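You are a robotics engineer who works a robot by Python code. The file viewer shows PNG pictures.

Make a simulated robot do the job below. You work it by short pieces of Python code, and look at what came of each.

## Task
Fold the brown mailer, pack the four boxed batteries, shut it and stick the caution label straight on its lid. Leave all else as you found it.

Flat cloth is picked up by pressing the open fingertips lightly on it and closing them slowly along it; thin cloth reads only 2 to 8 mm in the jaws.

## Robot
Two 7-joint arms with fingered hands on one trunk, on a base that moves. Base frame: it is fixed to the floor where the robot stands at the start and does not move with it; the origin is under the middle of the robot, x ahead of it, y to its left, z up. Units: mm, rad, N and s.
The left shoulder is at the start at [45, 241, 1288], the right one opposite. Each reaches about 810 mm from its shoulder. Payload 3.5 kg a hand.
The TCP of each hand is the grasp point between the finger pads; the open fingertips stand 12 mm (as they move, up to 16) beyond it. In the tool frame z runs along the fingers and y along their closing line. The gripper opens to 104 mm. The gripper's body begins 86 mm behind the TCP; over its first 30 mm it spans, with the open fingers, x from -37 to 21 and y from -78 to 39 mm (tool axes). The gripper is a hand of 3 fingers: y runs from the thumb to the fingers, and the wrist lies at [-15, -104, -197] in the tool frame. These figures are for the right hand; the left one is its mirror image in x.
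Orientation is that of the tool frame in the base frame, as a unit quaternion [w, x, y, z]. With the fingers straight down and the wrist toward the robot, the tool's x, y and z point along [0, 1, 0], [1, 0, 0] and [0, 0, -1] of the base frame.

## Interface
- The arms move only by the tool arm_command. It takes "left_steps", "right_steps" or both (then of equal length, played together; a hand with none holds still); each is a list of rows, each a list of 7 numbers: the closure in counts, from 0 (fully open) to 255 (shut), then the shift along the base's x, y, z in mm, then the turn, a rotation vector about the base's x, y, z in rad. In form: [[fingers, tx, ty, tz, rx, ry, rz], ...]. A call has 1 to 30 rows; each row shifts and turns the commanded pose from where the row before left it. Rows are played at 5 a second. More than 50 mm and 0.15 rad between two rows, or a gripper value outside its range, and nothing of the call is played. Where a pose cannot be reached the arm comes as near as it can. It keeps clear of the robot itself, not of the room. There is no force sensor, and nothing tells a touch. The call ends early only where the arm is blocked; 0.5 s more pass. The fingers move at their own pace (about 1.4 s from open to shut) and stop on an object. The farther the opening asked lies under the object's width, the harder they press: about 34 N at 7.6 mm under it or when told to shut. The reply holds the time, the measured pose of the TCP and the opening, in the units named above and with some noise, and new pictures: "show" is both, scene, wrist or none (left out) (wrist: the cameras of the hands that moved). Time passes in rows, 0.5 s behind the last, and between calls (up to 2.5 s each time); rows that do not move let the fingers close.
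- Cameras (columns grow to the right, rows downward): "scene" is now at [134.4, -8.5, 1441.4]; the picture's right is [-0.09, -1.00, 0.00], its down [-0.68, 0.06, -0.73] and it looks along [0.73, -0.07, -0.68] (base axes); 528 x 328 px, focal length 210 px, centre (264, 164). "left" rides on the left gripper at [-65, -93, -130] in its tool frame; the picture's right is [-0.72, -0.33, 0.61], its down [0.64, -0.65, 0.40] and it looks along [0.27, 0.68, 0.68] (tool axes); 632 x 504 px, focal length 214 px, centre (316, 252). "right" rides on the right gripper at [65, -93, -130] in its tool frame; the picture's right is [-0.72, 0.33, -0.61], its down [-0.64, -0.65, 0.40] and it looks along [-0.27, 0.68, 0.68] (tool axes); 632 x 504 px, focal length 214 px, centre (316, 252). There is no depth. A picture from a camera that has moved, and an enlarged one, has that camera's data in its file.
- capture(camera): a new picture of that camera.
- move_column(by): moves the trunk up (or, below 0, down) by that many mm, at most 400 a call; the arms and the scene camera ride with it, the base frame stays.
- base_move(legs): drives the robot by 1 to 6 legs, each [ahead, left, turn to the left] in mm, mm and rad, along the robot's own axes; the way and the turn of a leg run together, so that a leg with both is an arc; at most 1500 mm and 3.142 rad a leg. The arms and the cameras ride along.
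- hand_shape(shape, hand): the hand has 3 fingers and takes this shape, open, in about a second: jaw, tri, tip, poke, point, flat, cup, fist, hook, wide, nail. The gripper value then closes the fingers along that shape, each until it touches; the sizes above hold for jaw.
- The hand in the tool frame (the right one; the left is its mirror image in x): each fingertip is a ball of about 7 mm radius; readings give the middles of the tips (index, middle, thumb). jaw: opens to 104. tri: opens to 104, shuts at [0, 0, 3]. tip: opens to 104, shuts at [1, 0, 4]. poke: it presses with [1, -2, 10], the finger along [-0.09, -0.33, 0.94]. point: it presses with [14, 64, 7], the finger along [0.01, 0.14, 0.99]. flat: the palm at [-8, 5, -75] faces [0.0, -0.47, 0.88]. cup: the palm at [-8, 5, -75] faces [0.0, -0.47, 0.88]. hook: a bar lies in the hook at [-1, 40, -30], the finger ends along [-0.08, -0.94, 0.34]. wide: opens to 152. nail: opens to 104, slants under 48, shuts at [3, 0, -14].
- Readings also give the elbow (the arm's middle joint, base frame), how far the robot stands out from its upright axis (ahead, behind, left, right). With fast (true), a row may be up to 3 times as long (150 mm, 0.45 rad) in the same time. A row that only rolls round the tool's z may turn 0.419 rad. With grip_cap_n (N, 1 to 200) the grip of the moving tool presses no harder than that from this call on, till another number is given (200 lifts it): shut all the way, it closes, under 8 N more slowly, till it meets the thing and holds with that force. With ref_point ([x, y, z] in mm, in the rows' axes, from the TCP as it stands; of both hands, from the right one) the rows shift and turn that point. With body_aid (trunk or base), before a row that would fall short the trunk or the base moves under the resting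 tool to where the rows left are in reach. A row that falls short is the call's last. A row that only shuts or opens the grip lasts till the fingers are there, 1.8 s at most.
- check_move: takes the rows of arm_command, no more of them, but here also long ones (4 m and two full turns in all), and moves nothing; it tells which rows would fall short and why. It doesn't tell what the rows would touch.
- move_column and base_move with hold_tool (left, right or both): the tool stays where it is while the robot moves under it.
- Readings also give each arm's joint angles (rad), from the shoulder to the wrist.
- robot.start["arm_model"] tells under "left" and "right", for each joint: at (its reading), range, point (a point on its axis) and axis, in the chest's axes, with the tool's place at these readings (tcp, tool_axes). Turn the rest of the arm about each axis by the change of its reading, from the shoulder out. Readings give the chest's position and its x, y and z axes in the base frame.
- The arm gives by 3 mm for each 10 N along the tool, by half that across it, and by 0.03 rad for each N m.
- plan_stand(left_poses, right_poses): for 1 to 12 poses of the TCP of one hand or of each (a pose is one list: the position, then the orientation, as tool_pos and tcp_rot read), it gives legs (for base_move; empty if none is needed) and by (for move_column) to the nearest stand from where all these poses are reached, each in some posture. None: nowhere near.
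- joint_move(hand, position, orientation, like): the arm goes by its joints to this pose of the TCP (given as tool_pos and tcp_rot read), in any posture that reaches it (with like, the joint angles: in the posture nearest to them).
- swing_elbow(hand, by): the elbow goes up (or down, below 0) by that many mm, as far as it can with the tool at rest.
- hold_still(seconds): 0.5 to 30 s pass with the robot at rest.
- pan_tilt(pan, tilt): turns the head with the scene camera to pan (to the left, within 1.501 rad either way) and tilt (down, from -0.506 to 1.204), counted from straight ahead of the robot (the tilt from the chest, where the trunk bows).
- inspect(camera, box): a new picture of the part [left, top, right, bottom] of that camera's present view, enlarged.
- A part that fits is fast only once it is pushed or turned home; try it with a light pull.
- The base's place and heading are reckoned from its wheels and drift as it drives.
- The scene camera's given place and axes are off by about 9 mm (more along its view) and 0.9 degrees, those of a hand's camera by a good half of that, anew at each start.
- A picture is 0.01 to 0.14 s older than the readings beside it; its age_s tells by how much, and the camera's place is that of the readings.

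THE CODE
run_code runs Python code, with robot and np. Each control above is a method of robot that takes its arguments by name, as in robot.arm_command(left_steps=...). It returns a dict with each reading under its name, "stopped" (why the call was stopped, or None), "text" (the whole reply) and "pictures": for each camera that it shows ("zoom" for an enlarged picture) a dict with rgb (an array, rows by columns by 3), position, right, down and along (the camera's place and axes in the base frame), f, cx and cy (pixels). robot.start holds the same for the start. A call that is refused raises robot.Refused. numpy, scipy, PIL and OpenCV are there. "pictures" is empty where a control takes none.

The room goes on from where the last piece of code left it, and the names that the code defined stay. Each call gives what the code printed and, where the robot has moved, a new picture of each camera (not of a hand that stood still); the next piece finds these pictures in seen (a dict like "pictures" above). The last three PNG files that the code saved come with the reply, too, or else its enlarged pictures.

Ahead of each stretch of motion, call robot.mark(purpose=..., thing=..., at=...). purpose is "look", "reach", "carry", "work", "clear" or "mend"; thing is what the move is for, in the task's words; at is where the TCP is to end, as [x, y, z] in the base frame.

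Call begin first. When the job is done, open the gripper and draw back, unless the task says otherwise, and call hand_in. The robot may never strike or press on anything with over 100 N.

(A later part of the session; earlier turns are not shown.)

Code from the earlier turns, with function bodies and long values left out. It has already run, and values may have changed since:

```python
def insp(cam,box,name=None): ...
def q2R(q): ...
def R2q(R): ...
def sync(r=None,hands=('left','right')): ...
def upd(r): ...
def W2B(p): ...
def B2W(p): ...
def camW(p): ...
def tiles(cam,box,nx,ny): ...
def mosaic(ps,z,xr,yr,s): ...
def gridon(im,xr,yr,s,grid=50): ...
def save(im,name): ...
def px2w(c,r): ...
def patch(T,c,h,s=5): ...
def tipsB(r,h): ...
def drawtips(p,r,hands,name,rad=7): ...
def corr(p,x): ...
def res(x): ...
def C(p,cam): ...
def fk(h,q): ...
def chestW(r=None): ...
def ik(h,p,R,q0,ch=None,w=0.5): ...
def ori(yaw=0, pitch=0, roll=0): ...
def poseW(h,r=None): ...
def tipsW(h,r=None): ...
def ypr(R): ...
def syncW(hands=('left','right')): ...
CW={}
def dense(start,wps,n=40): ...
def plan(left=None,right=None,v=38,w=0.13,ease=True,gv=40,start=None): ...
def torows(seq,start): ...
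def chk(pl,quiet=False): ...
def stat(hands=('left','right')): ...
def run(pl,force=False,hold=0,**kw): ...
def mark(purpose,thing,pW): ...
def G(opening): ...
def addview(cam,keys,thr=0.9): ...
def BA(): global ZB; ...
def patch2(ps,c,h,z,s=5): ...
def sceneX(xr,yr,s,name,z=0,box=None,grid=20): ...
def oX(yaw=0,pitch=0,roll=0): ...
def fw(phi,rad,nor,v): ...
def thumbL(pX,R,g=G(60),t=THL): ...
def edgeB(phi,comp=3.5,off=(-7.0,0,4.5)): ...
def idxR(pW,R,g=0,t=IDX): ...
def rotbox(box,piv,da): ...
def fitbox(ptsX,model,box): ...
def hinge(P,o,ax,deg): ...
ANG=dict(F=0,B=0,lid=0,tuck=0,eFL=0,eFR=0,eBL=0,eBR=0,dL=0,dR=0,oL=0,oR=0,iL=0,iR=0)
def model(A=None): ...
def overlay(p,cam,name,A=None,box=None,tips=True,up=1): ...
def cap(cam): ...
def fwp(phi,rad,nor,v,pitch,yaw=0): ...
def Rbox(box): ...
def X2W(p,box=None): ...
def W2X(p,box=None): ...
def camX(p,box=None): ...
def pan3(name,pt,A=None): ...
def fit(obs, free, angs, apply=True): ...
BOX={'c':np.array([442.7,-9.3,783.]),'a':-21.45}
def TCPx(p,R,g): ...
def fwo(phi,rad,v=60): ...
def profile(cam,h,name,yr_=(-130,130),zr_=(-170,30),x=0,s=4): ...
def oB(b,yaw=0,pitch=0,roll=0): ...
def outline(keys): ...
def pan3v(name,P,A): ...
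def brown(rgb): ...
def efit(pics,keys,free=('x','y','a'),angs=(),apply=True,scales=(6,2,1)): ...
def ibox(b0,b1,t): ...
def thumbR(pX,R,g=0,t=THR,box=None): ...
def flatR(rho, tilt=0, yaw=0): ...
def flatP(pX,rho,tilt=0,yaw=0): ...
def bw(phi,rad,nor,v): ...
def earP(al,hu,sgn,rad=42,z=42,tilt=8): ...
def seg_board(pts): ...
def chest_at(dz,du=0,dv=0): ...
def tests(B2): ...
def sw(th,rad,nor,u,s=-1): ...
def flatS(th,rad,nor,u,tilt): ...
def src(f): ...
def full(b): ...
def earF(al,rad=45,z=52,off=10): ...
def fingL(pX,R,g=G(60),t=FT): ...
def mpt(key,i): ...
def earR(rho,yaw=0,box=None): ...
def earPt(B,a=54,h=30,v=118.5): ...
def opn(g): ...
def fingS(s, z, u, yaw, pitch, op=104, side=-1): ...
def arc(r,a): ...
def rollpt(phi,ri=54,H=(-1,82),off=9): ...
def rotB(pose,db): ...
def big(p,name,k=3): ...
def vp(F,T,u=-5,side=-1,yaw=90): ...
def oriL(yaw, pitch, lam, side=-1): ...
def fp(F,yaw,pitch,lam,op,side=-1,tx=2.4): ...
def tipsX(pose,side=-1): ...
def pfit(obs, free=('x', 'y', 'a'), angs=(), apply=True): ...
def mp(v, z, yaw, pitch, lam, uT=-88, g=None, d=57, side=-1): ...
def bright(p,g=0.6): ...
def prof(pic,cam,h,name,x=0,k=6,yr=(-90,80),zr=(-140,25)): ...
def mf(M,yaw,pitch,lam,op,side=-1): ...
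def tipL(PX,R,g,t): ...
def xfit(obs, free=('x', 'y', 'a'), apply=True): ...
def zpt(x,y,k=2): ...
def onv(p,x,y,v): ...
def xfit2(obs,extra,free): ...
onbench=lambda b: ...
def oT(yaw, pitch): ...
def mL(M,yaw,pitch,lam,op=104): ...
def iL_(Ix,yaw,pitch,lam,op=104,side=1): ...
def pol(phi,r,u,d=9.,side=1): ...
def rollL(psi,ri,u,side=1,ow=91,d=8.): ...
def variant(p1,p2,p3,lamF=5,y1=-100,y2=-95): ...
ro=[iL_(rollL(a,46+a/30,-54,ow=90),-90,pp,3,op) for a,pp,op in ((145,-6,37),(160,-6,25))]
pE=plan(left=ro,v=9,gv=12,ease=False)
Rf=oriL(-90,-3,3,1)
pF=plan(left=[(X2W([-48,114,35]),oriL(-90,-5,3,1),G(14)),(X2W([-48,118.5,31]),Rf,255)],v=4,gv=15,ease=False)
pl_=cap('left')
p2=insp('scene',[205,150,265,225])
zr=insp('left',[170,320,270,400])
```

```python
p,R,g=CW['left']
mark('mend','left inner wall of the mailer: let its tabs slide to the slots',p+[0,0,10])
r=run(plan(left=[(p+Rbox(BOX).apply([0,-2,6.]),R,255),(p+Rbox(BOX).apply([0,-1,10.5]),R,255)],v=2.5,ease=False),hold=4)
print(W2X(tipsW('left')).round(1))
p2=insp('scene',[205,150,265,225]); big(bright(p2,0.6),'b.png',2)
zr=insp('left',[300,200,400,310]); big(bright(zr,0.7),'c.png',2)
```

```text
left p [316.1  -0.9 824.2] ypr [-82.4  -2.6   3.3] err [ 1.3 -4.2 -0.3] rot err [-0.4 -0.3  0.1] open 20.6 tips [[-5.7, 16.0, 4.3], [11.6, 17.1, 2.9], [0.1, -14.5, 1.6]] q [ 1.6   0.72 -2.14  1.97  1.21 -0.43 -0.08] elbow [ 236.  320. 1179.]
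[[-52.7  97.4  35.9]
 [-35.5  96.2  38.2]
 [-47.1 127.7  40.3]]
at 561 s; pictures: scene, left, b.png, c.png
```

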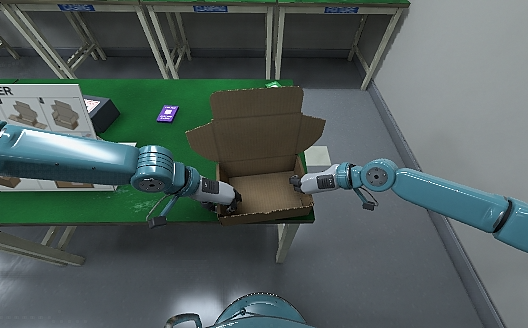

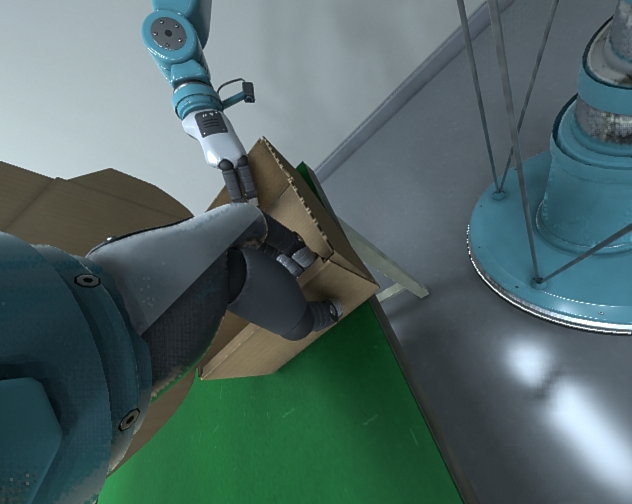

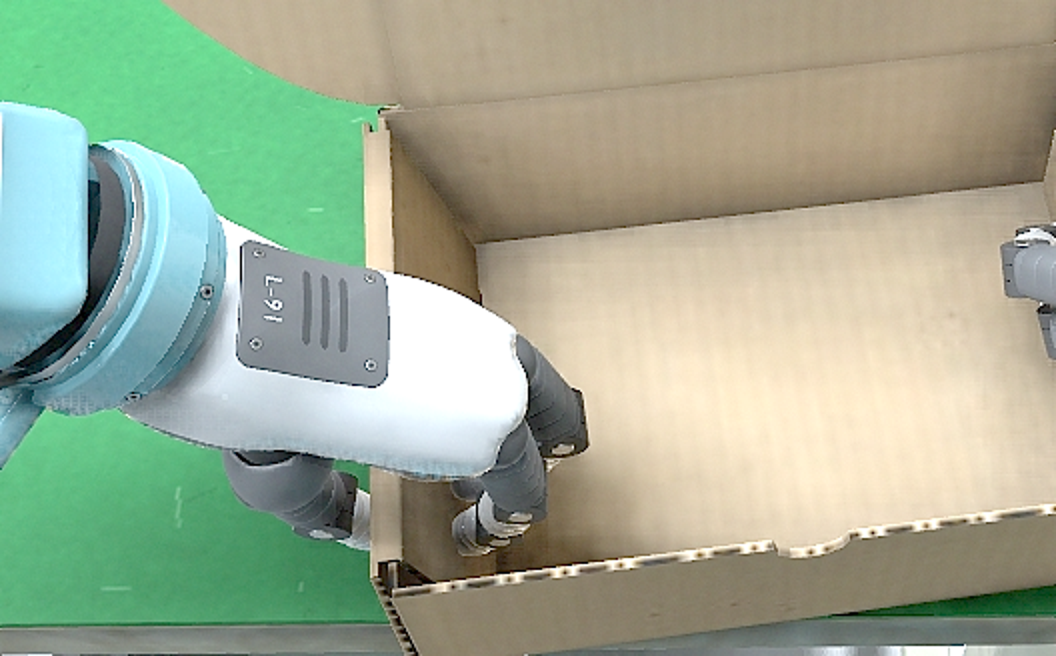

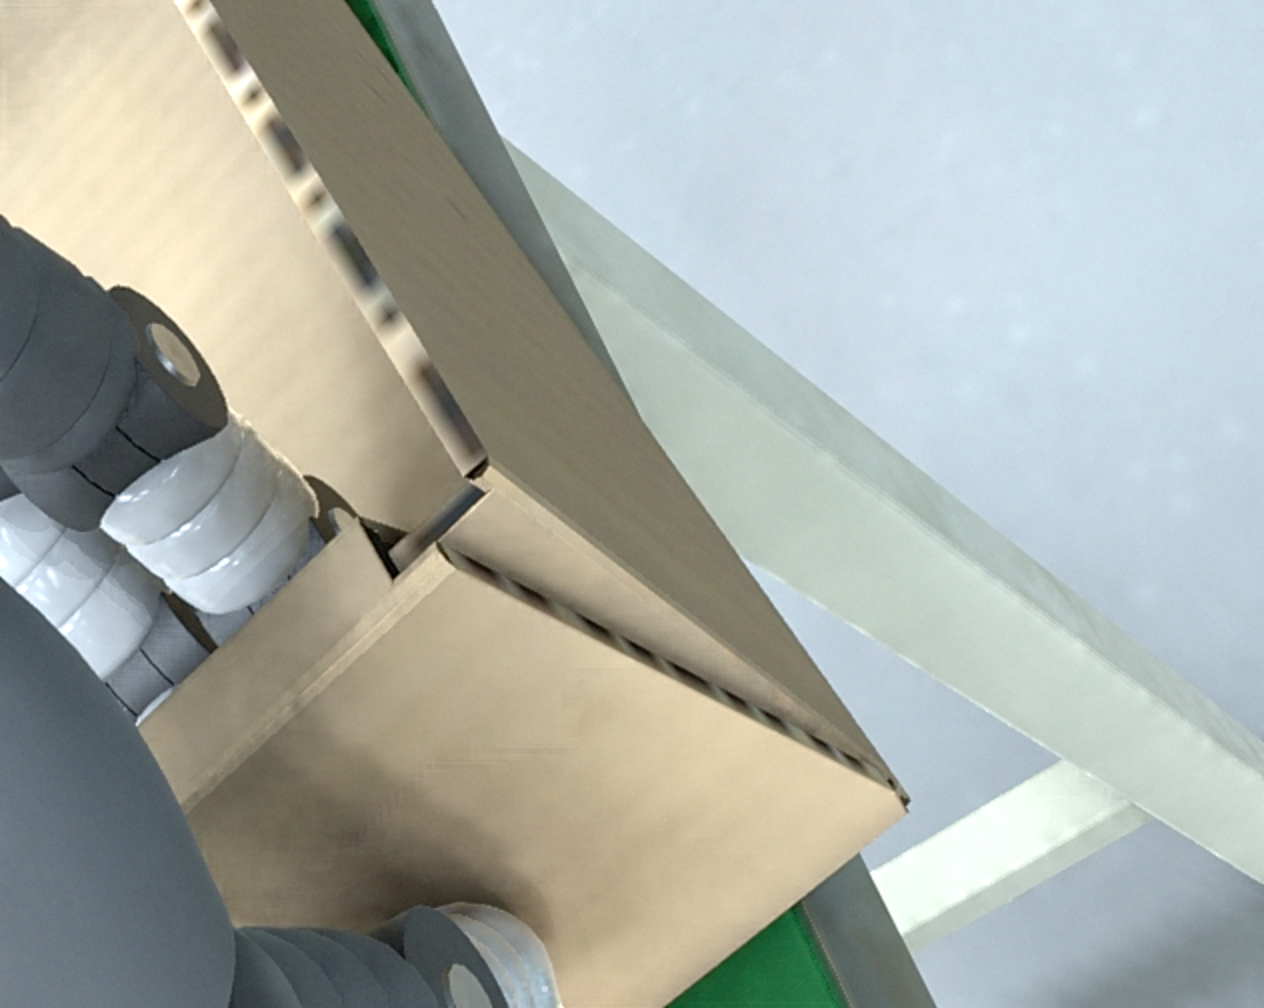

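```python
p,R,g=CW['left']
Rg=oriL(-90,5,3,1)
r=run(plan(left=[(p+np.array([0,0,-1.5]),Rg,255)],w=0.03,ease=False),hold=3,grip_cap_n=200)
print(W2X(tipsW('left')).round(1)); stat(('right',))
p2=insp('scene',[205,150,265,225]); big(bright(p2,0.6),'b.png',2)
zr=insp('left',[300,200,400,310]); big(bright(zr,0.7),'c.png',2)
```

```text
left p [315.9   2.8 822.3] ypr [-81.8   5.1   3.4] err [ 1.1 -0.5 -0.7] rot err [ 0.  -0.4  0.3] open 12.2 tips [[-5.1, 8.8, 3.2], [9.6, 10.7, 2.0], [-0.5, -8.0, -0.2]] q [ 1.58  0.78 -2.18  1.96  1.33 -0.24 -0.26] elbow [ 222.  334. 1177.]
[[-51.8 107.8  36.6]
 [-37.2 106.1  38.8]
 [-47.5 124.9  38.8]]
right p [ 412.1 -223.9  809.7] ypr [103.9   3.9 -39.5] err [ 2.2 -1.4  4.7] rot err [-0.2  0.5 -0.1] open 4.4 tips [[7.3, 11.1, 2.6], [-16.0, 9.3, 4.0], [0.8, -6.8, 1.8]] q [ 0.86  0.85 -1.3   1.71  1.6  -0.44 -1.65] elbow [ 148. -552. 1058.]
at 563 s; pictures: scene, left, b.png, c.png
```

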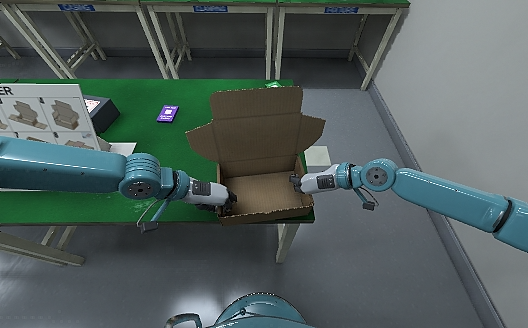

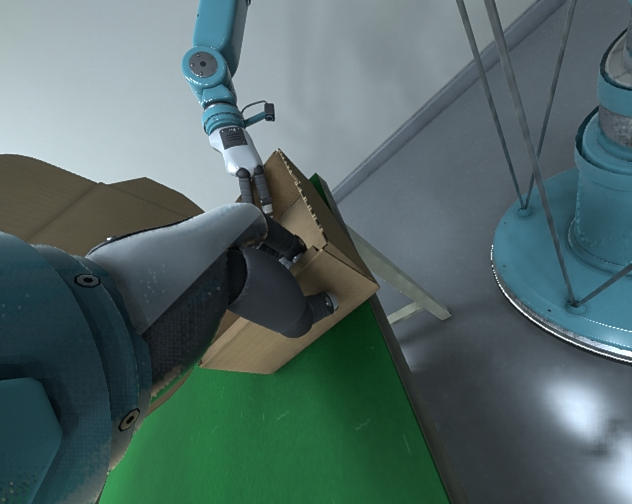

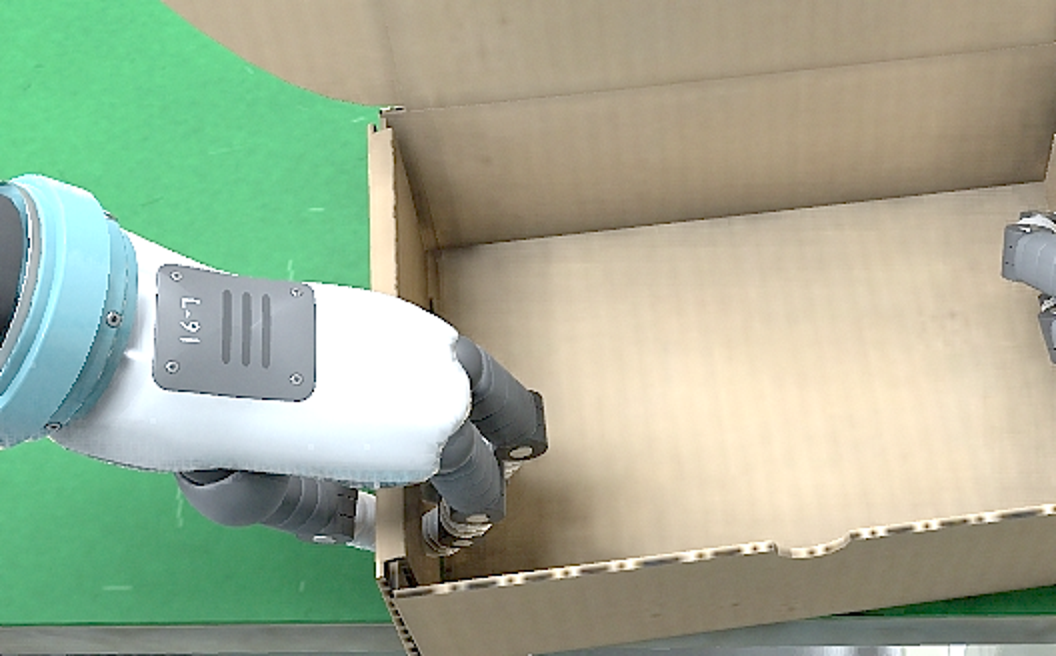

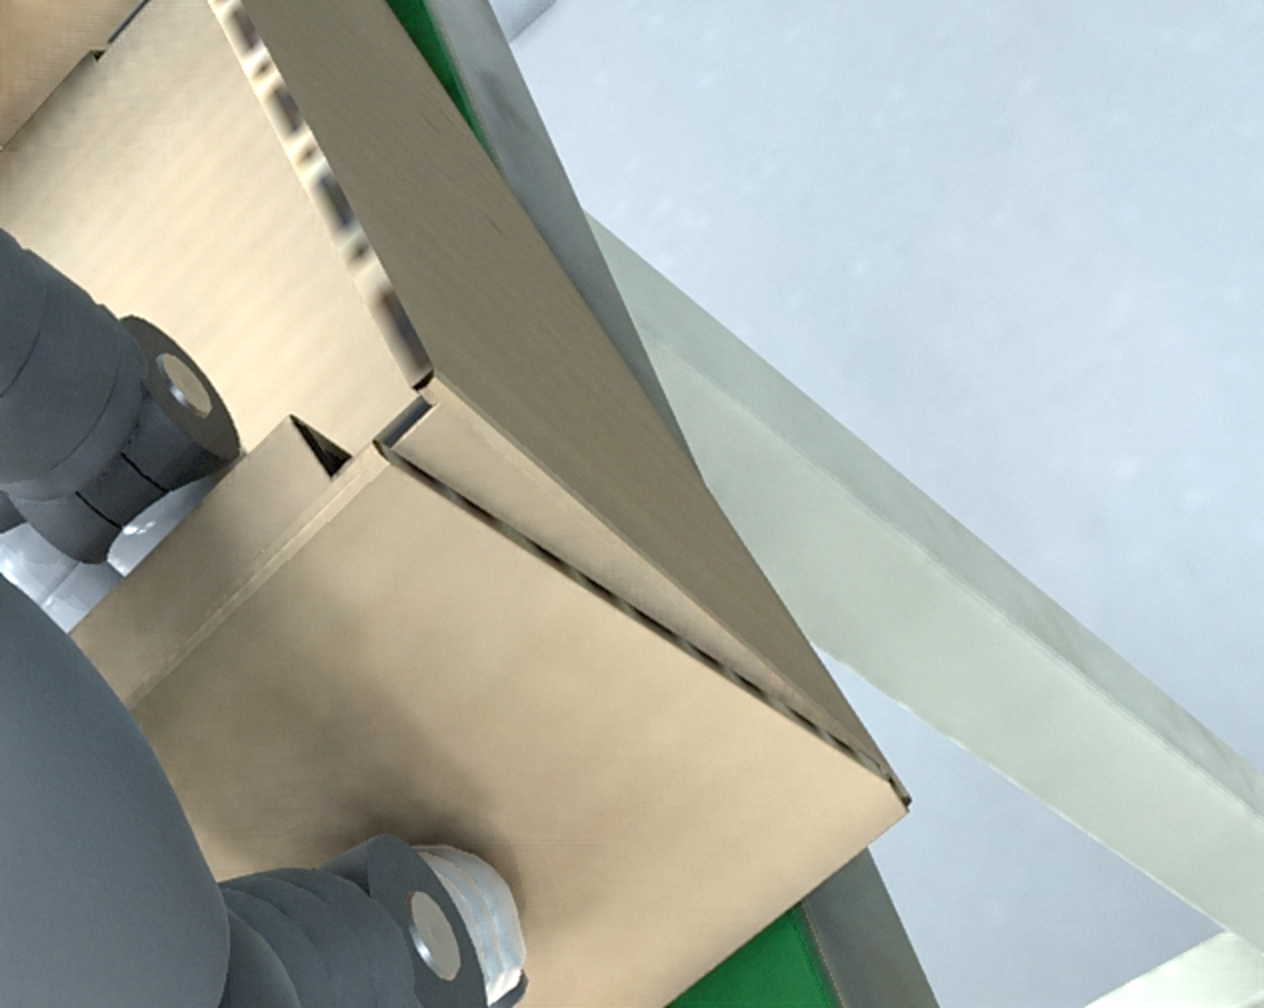

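```python
B0={'c':BOX['c'].copy(),'a':BOX['a'],'rx':0,'ry':0}
B1={'c':np.array([440.,-85.,783.]),'a':0.0,'rx':0,'ry':0}
def carry(pose,b0,b1,dz=0): 
    p,R,g=pose; return (X2W(W2X(p,b0),b1)+[0,0,dz],Rbox(b1)*Rbox(b0).inv()*R,g)
q=CW['right']; p=CW['left']
q0=(q[0]+[0,0,5.5],q[1],255); p0=(p[0]+[0,0,-1.],p[1],255)
ts=(0.25,0.5,0.75,1)
pl=plan(left=[p0]+[carry(p0,B0,ibox(B0,B1,t)) for t in ts],right=[q0]+[carry(q0,B0,ibox(B0,B1,t)) for t in ts],v=14)
mark('carry','brown mailer: slide it straight and fully onto the bench',pl['right'][-1][0])
r=run(pl)
BOX.update(B1)
ps=cap('scene'); pl_=cap('left')
p2=insp('scene',[170,110,330,230]); overlay(p2,'scene','b.png',up=2); overlay(pl_,'left','a.png',up=2)
print(W2X(tipsW('left')).round(1),W2X(tipsW('right')).round(1))
```

```text
left p [394.2  31.9 821.3] ypr [-89.9   5.    2.8] err [ 2.2 -0.6 -0.7] rot err [-0.   0.2 -0.2] open 12.0 tips [[-5.1, 8.8, 3.2], [9.6, 10.7, 2.0], [-0.5, -9.5, 0.5]] q [ 1.37  0.76 -1.8   1.54  2.07 -0.64 -1.22] elbow [ 216.  325. 1138.]
right p [ 457.3 -206.4  810.4] ypr [ 96.2   3.9 -39. ] err [ 1.1 -2.5 -0.1] rot err [-0.1  0.9 -0.1] open 4.3 tips [[7.3, 11.1, 2.6], [-13.2, 8.4, 3.4], [0.8, -6.8, 1.8]] q [ 0.91  0.73 -1.31  1.6   1.36 -0.41 -1.35] elbow [ 175. -522. 1053.]
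[[-50.7 107.9  35.6]
 [-36.1 106.1  37.7]
 [-46.2 126.3  36.9]] [[  11.6 -110.7   21.4]
 [  28.3 -111.6   33.5]
 [  18.8 -128.    25.1]]
at 565 s; pictures: scene, right, left, b.png, a.png
```

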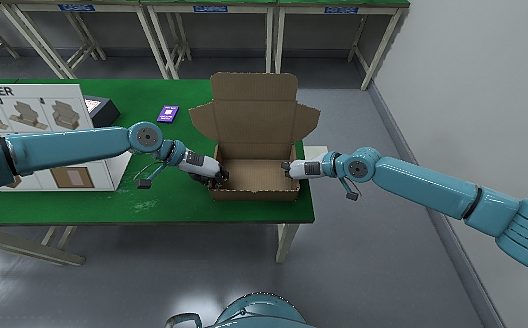

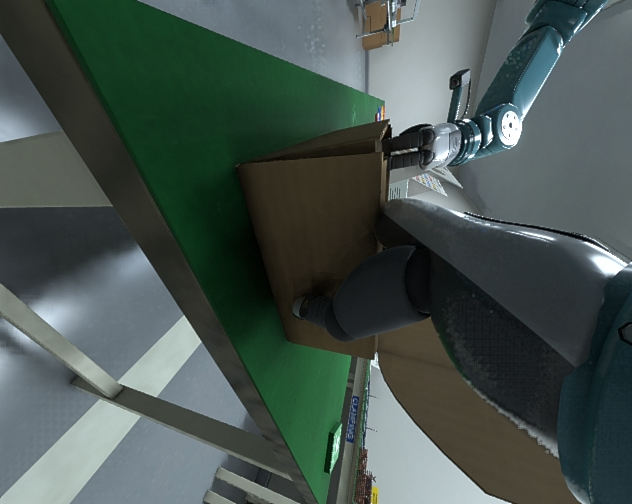

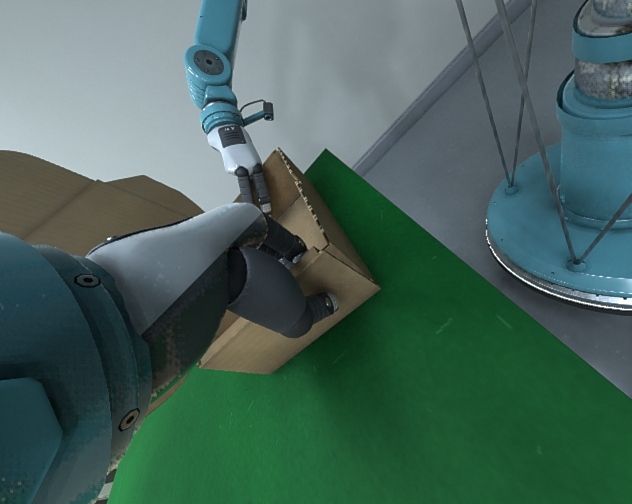

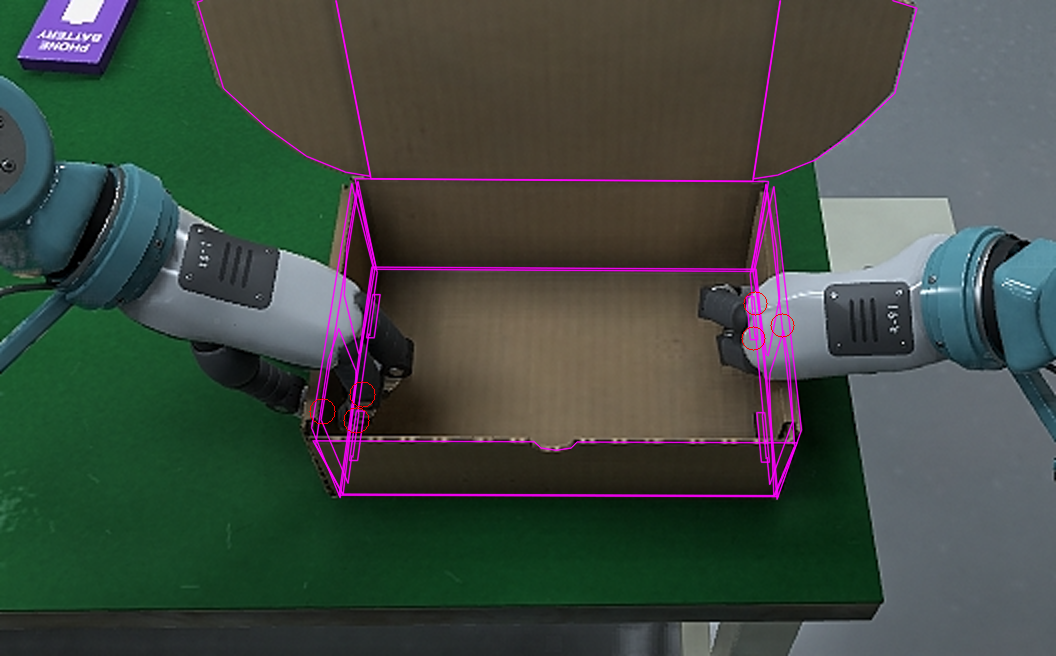

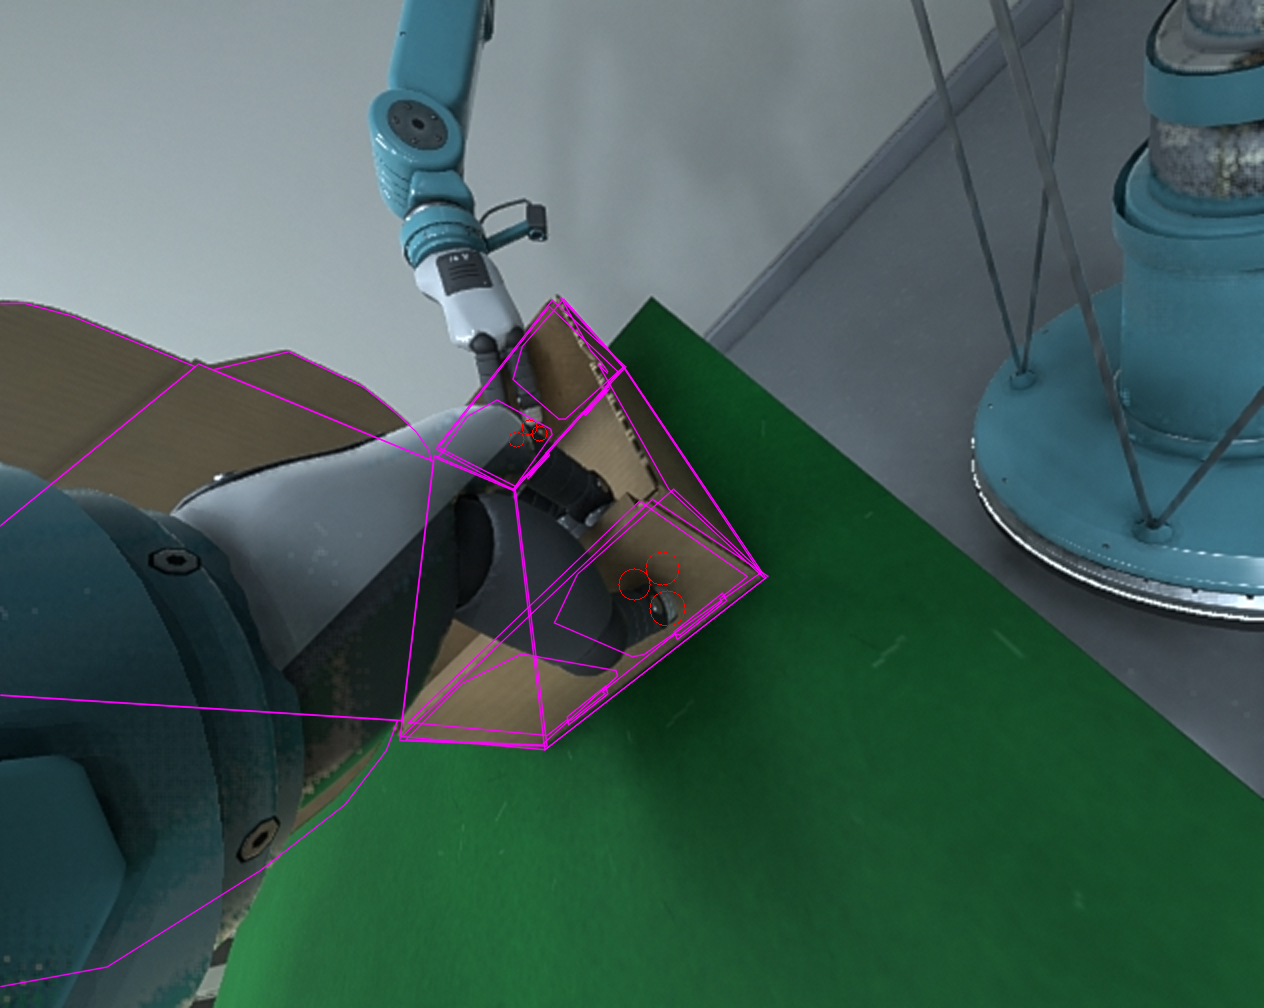

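```python
q,Rq,_=CW['right']; p,R,_=CW['left']
IXR=np.array([6,5,4.]); R5=oriL(90,18,12,-1)
pl0=plan(left=[(p+[0,0,-3.],oriL(-90,0,3,1),255)],right=[(q+[0,1.5,0],Rq,G(26))],w=0.03,gv=25,ease=False)
st={'left':pl0['left'][-1],'right':pl0['right'][-1]}
pl1=plan(right=[(X2W([6,-119,72]),oriL(94,4,34,-1),G(26)),(X2W([8,-108,108]),oriL(92,8,26,-1),G(26)),tipL([25,-10,116],oriL(90,14,16,-1),255,IXR),tipL([40,90,104],R5,255,IXR),tipL([42,116.5,95],R5,255,IXR)],start=st,v=32)
allp={'left':pl0['left']+[st['left']]*len(pl1['right']),'right':pl0['right']+pl1['right']}
mark('reach','top of the left inner wall of the mailer',allp['right'][-1][0])
r=run(allp,hold=2)
print(W2X(tipsW('left')).round(1),W2X(tipsW('right')).round(1))
pr=cap('right'); overlay(pr,'right','a.png',up=2)
p2=insp('scene',[190,120,320,215]); big(bright(p2,0.7),'b.png',2)
z=insp('left',[255,185,320,250]); big(bright(z,0.6),'c.png',2)
```

```text
left p [393.5  30.8 821.4] ypr [-89.8   0.1   3.2] err [ 1.5 -1.7  2.4] rot err [-0.1 -0.2  0.1] open 11.8 tips [[-4.0, 8.3, 2.1], [10.1, 8.2, -0.1], [0.2, -9.7, 0.5]] q [ 1.47  0.72 -1.92  1.58  1.98 -0.6  -1.07] elbow [ 229.  316. 1152.]
right p [488.4  22.1 880.3] ypr [ 86.3  18.2 -11.4] err [ 1.4 -3.1 -1.1] rot err [-0.1  0.   0. ] open 0.0 tips [[7.2, 1.2, 3.2], [-11.3, -0.1, 1.9], [-1.4, 1.6, 0.0]] q [ 1.14  0.03 -1.17  0.94  1.6  -0.75 -1.12] elbow [ 256. -323. 1066.]
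[[-50.4 107.5  36.1]
 [-36.4 107.6  39.1]
 [-46.3 125.5  37.9]] [[ 42.  109.6  93.3]
 [ 59.9 106.8  97.7]
 [ 49.8 108.5  98.1]]
at 569 s; pictures: scene, right, left, a.png, b.png, c.png
```

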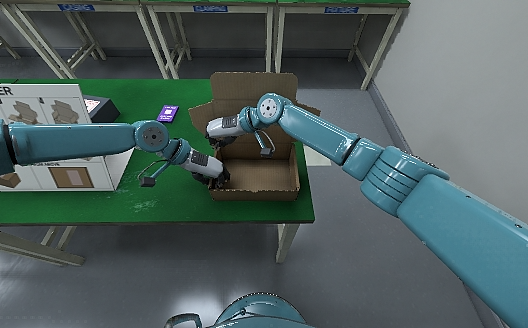

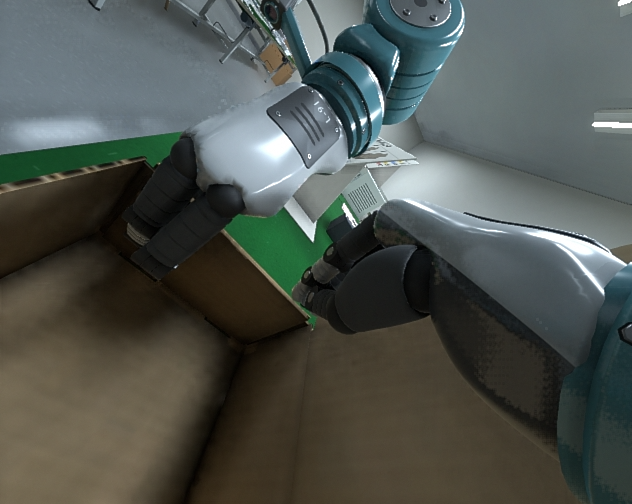

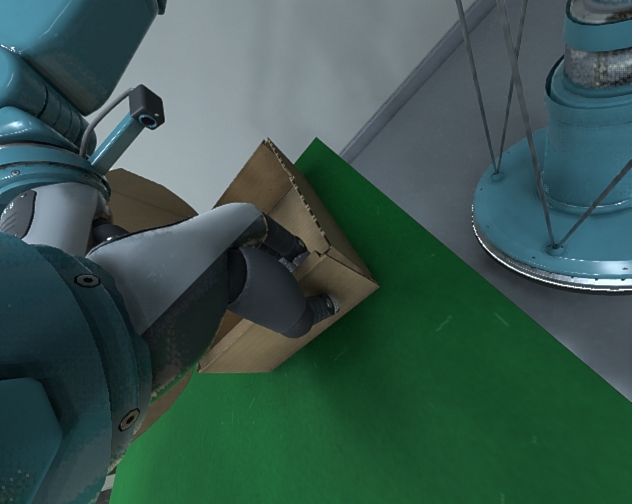

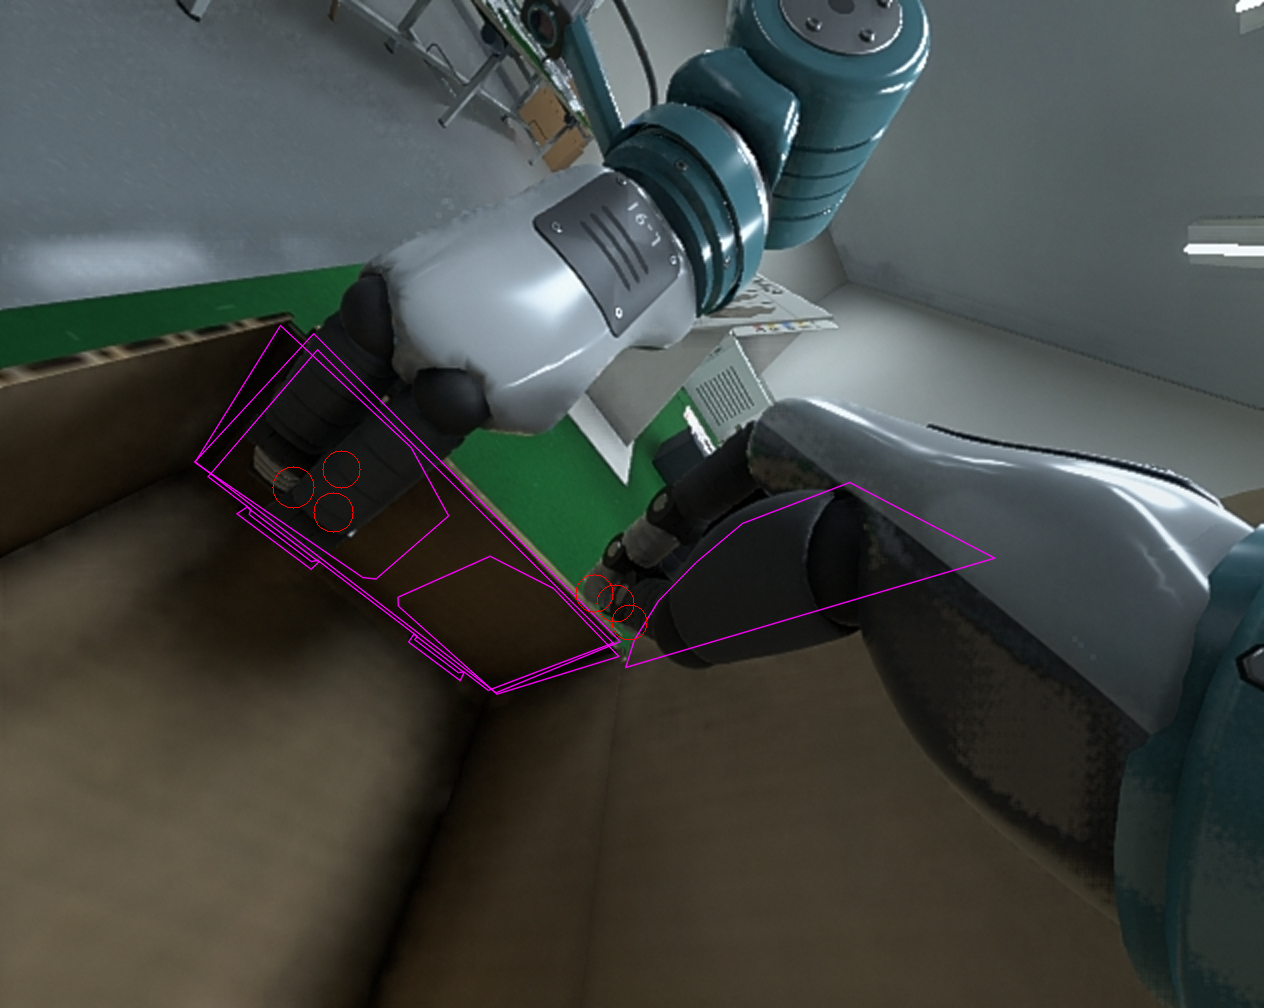

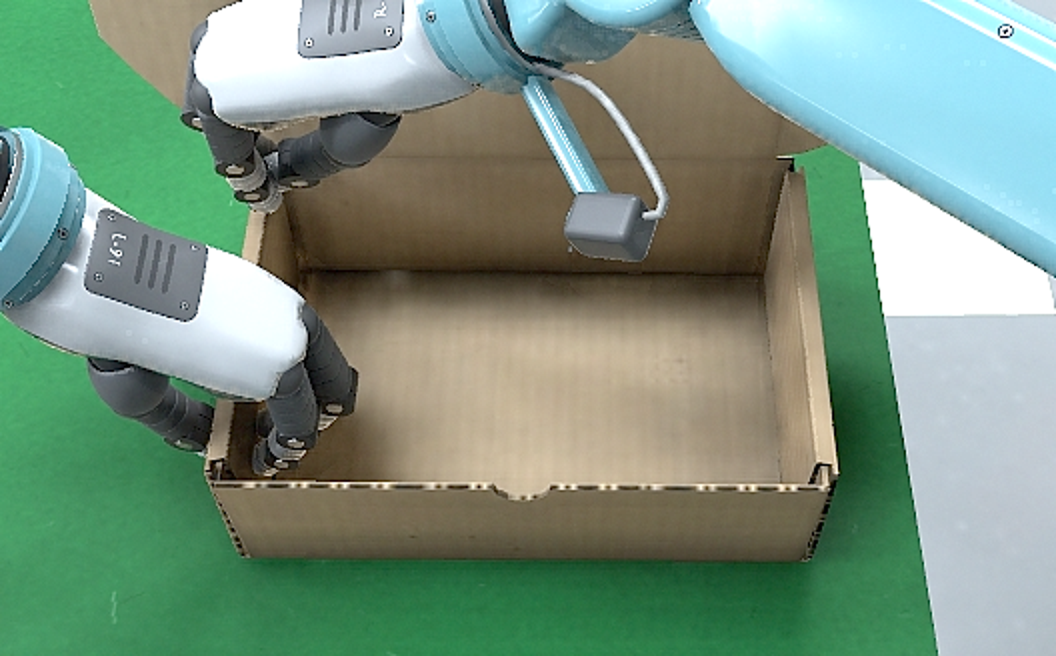

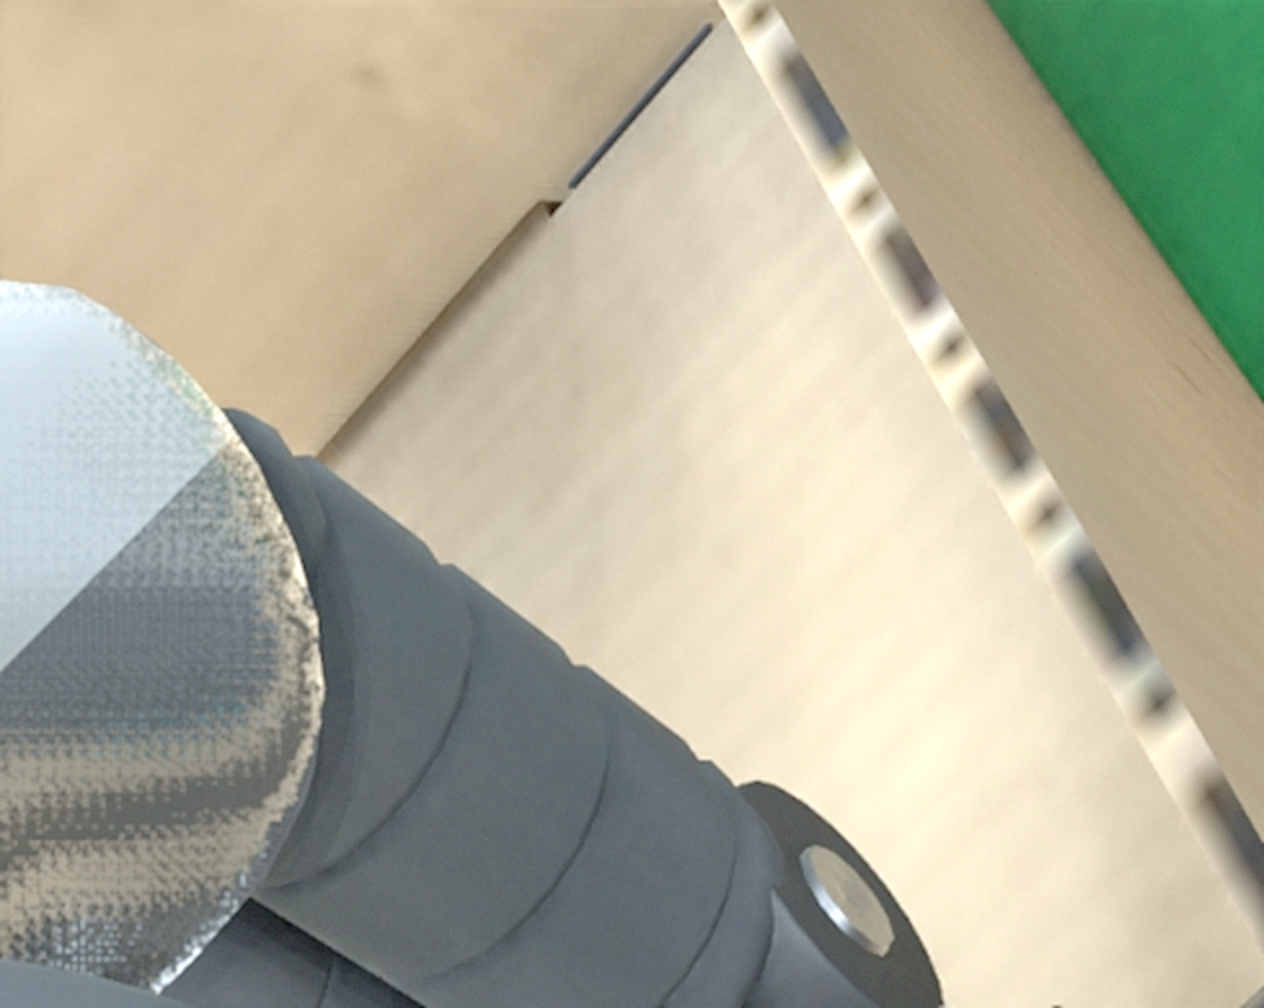

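```python
za=insp('right',[195,305,250,349]); big(bright(za,0.45),'a.png',2)
zb=insp('right',[250,262,350,342]); big(bright(zb,0.6),'b.png',2)
zc=insp('scene',[200,125,240,160]); big(bright(zc,0.7),'c.png',2)
```

```text
at 569 s; pictures: a.png, b.png, c.png
```

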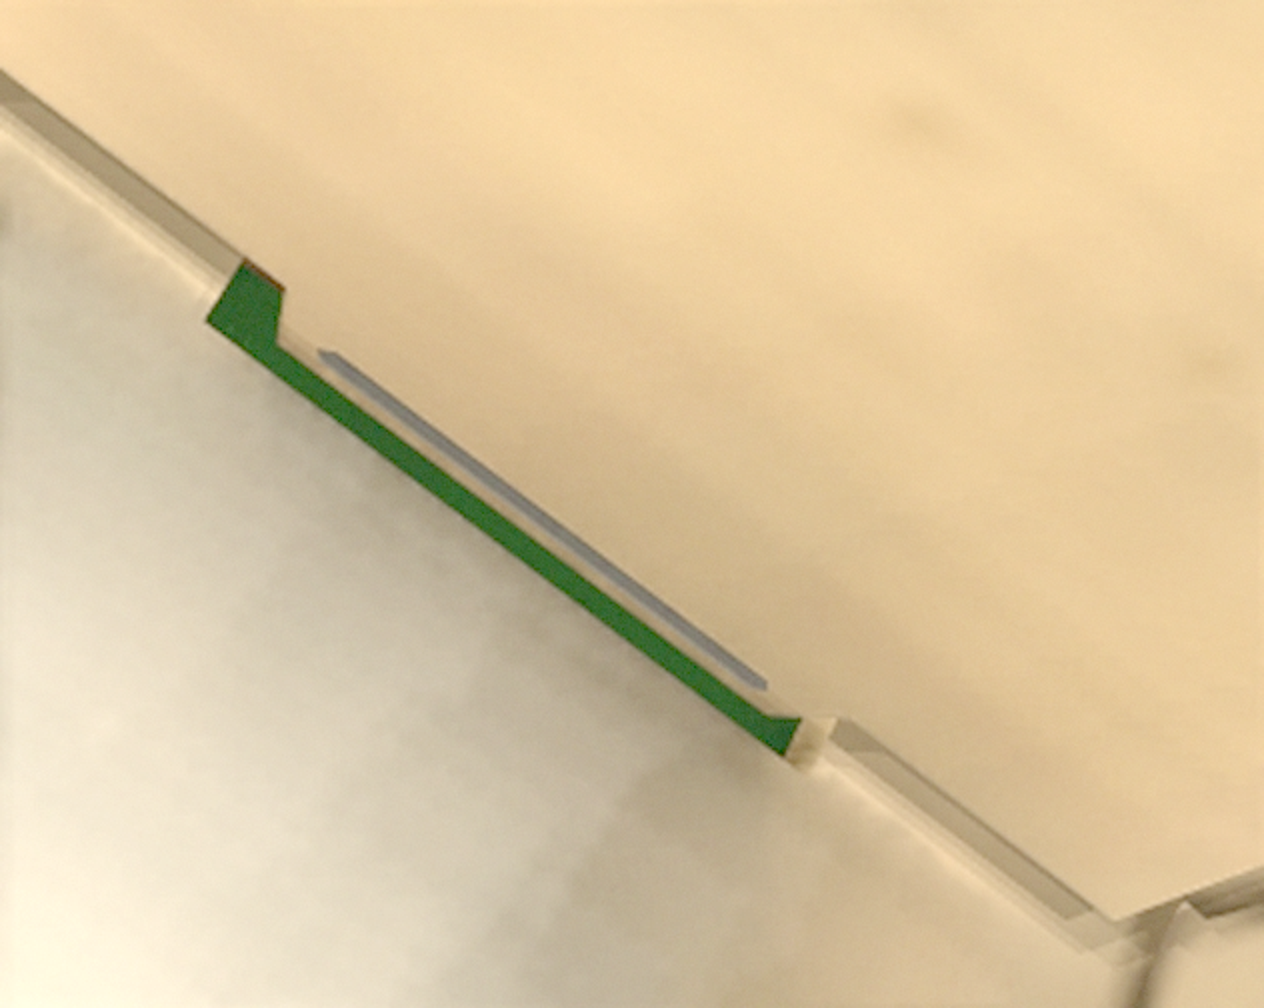

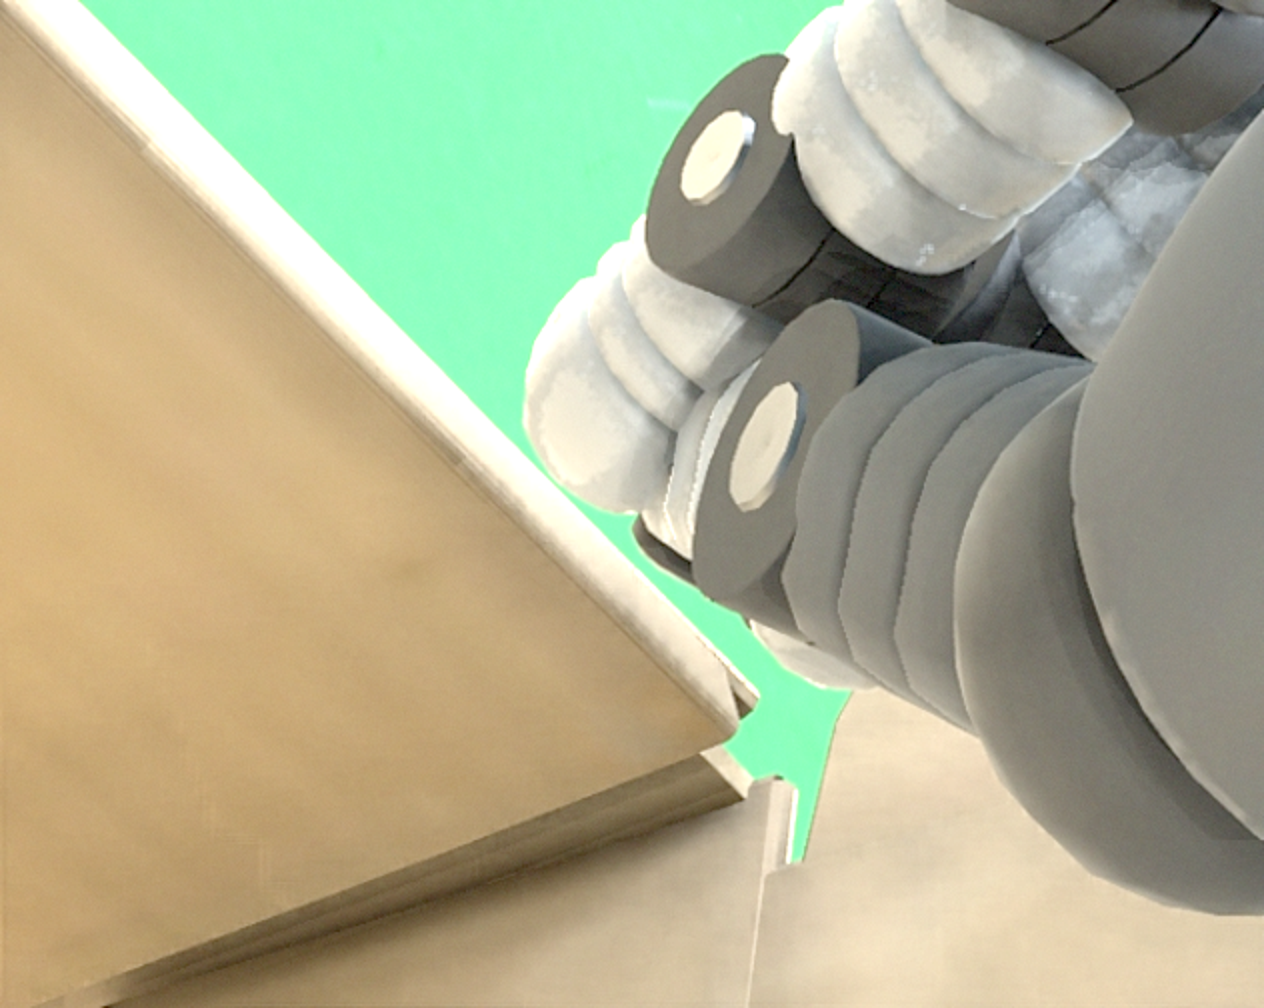

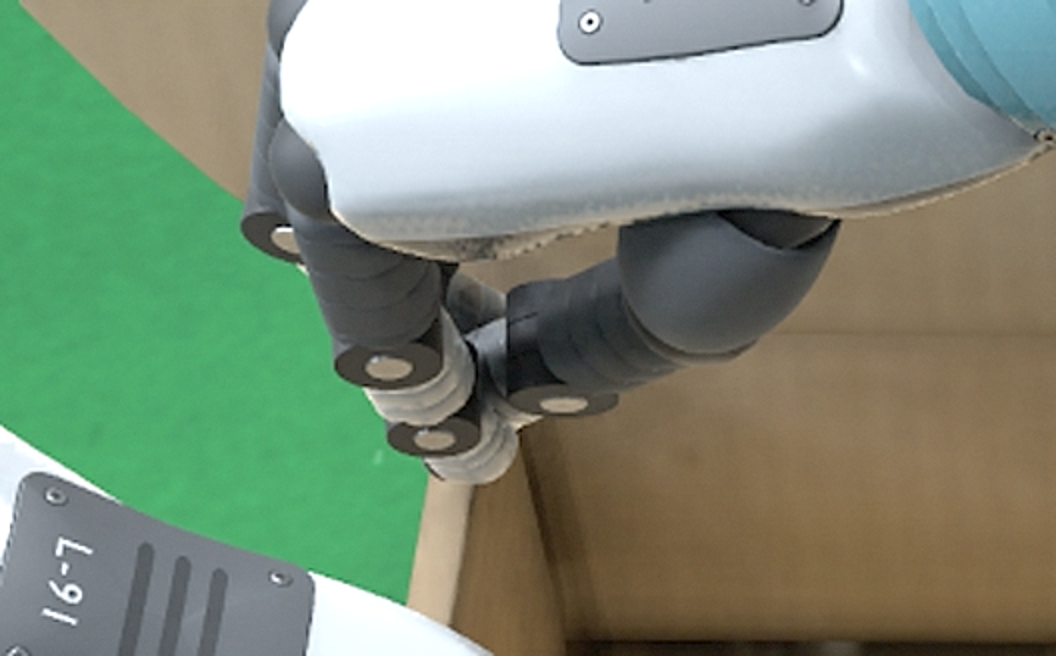

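```python
p,R,_=CW['left']; q,Rq,_=CW['right']
r=run({'left':[(p+[0,0,0.5],R,255)]},grip_cap_n=10)
mark('work','top of the left inner wall: press its tabs into the slots',q+[0,4,-18])
r=run(plan(right=[(q+[0,4.2,-4],Rq,255),(q+[0,4.2,-19],Rq,255)],v=3.5,ease=False),hold=2,grip_cap_n=200)
print(W2X(tipsW('left')).round(1),W2X(tipsW('right')).round(1))
za=insp('right',[200,298,255,342]); big(bright(za,0.45),'a.png',2)
zb=insp('right',[250,262,350,342]); big(bright(zb,0.6),'b.png',2)
zc=insp('scene',[200,128,240,163]); big(bright(zc,0.7),'c.png',2)
```

```text
left p [393.5  30.5 821.5] ypr [-89.8   0.1   3.2] err [ 1.5 -2.   2. ] rot err [-0.1 -0.2  0.1] open 12.8 tips [[-5.4, 8.2, 3.9], [10.9, 8.6, 0.1], [-0.1, -11.0, 2.9]] q [ 1.47  0.72 -1.92  1.58  1.98 -0.6  -1.07] elbow [ 229.  316. 1152.]
right p [488.2  29.3 871.9] ypr [ 86.3  19.  -11.2] err [ 1.2 -0.1  9.5] rot err [0.6 0.2 0.2] open 0.0 tips [[5.8, -0.3, 2.3], [-11.1, 2.6, 2.5], [-1.6, 2.5, 0.5]] q [ 1.12 -0.01 -1.15  0.87  1.62 -0.74 -1.18] elbow [ 254. -310. 1064.]
[[-52.  107.9  35. ]
 [-36.6 105.4  38.6]
 [-46.5 127.1  35.7]] [[ 43.  115.1  85.5]
 [ 59.6 116.8  89.6]
 [ 49.9 116.7  89.5]]
at 572 s; pictures: scene, right, a.png, b.png, c.png
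```

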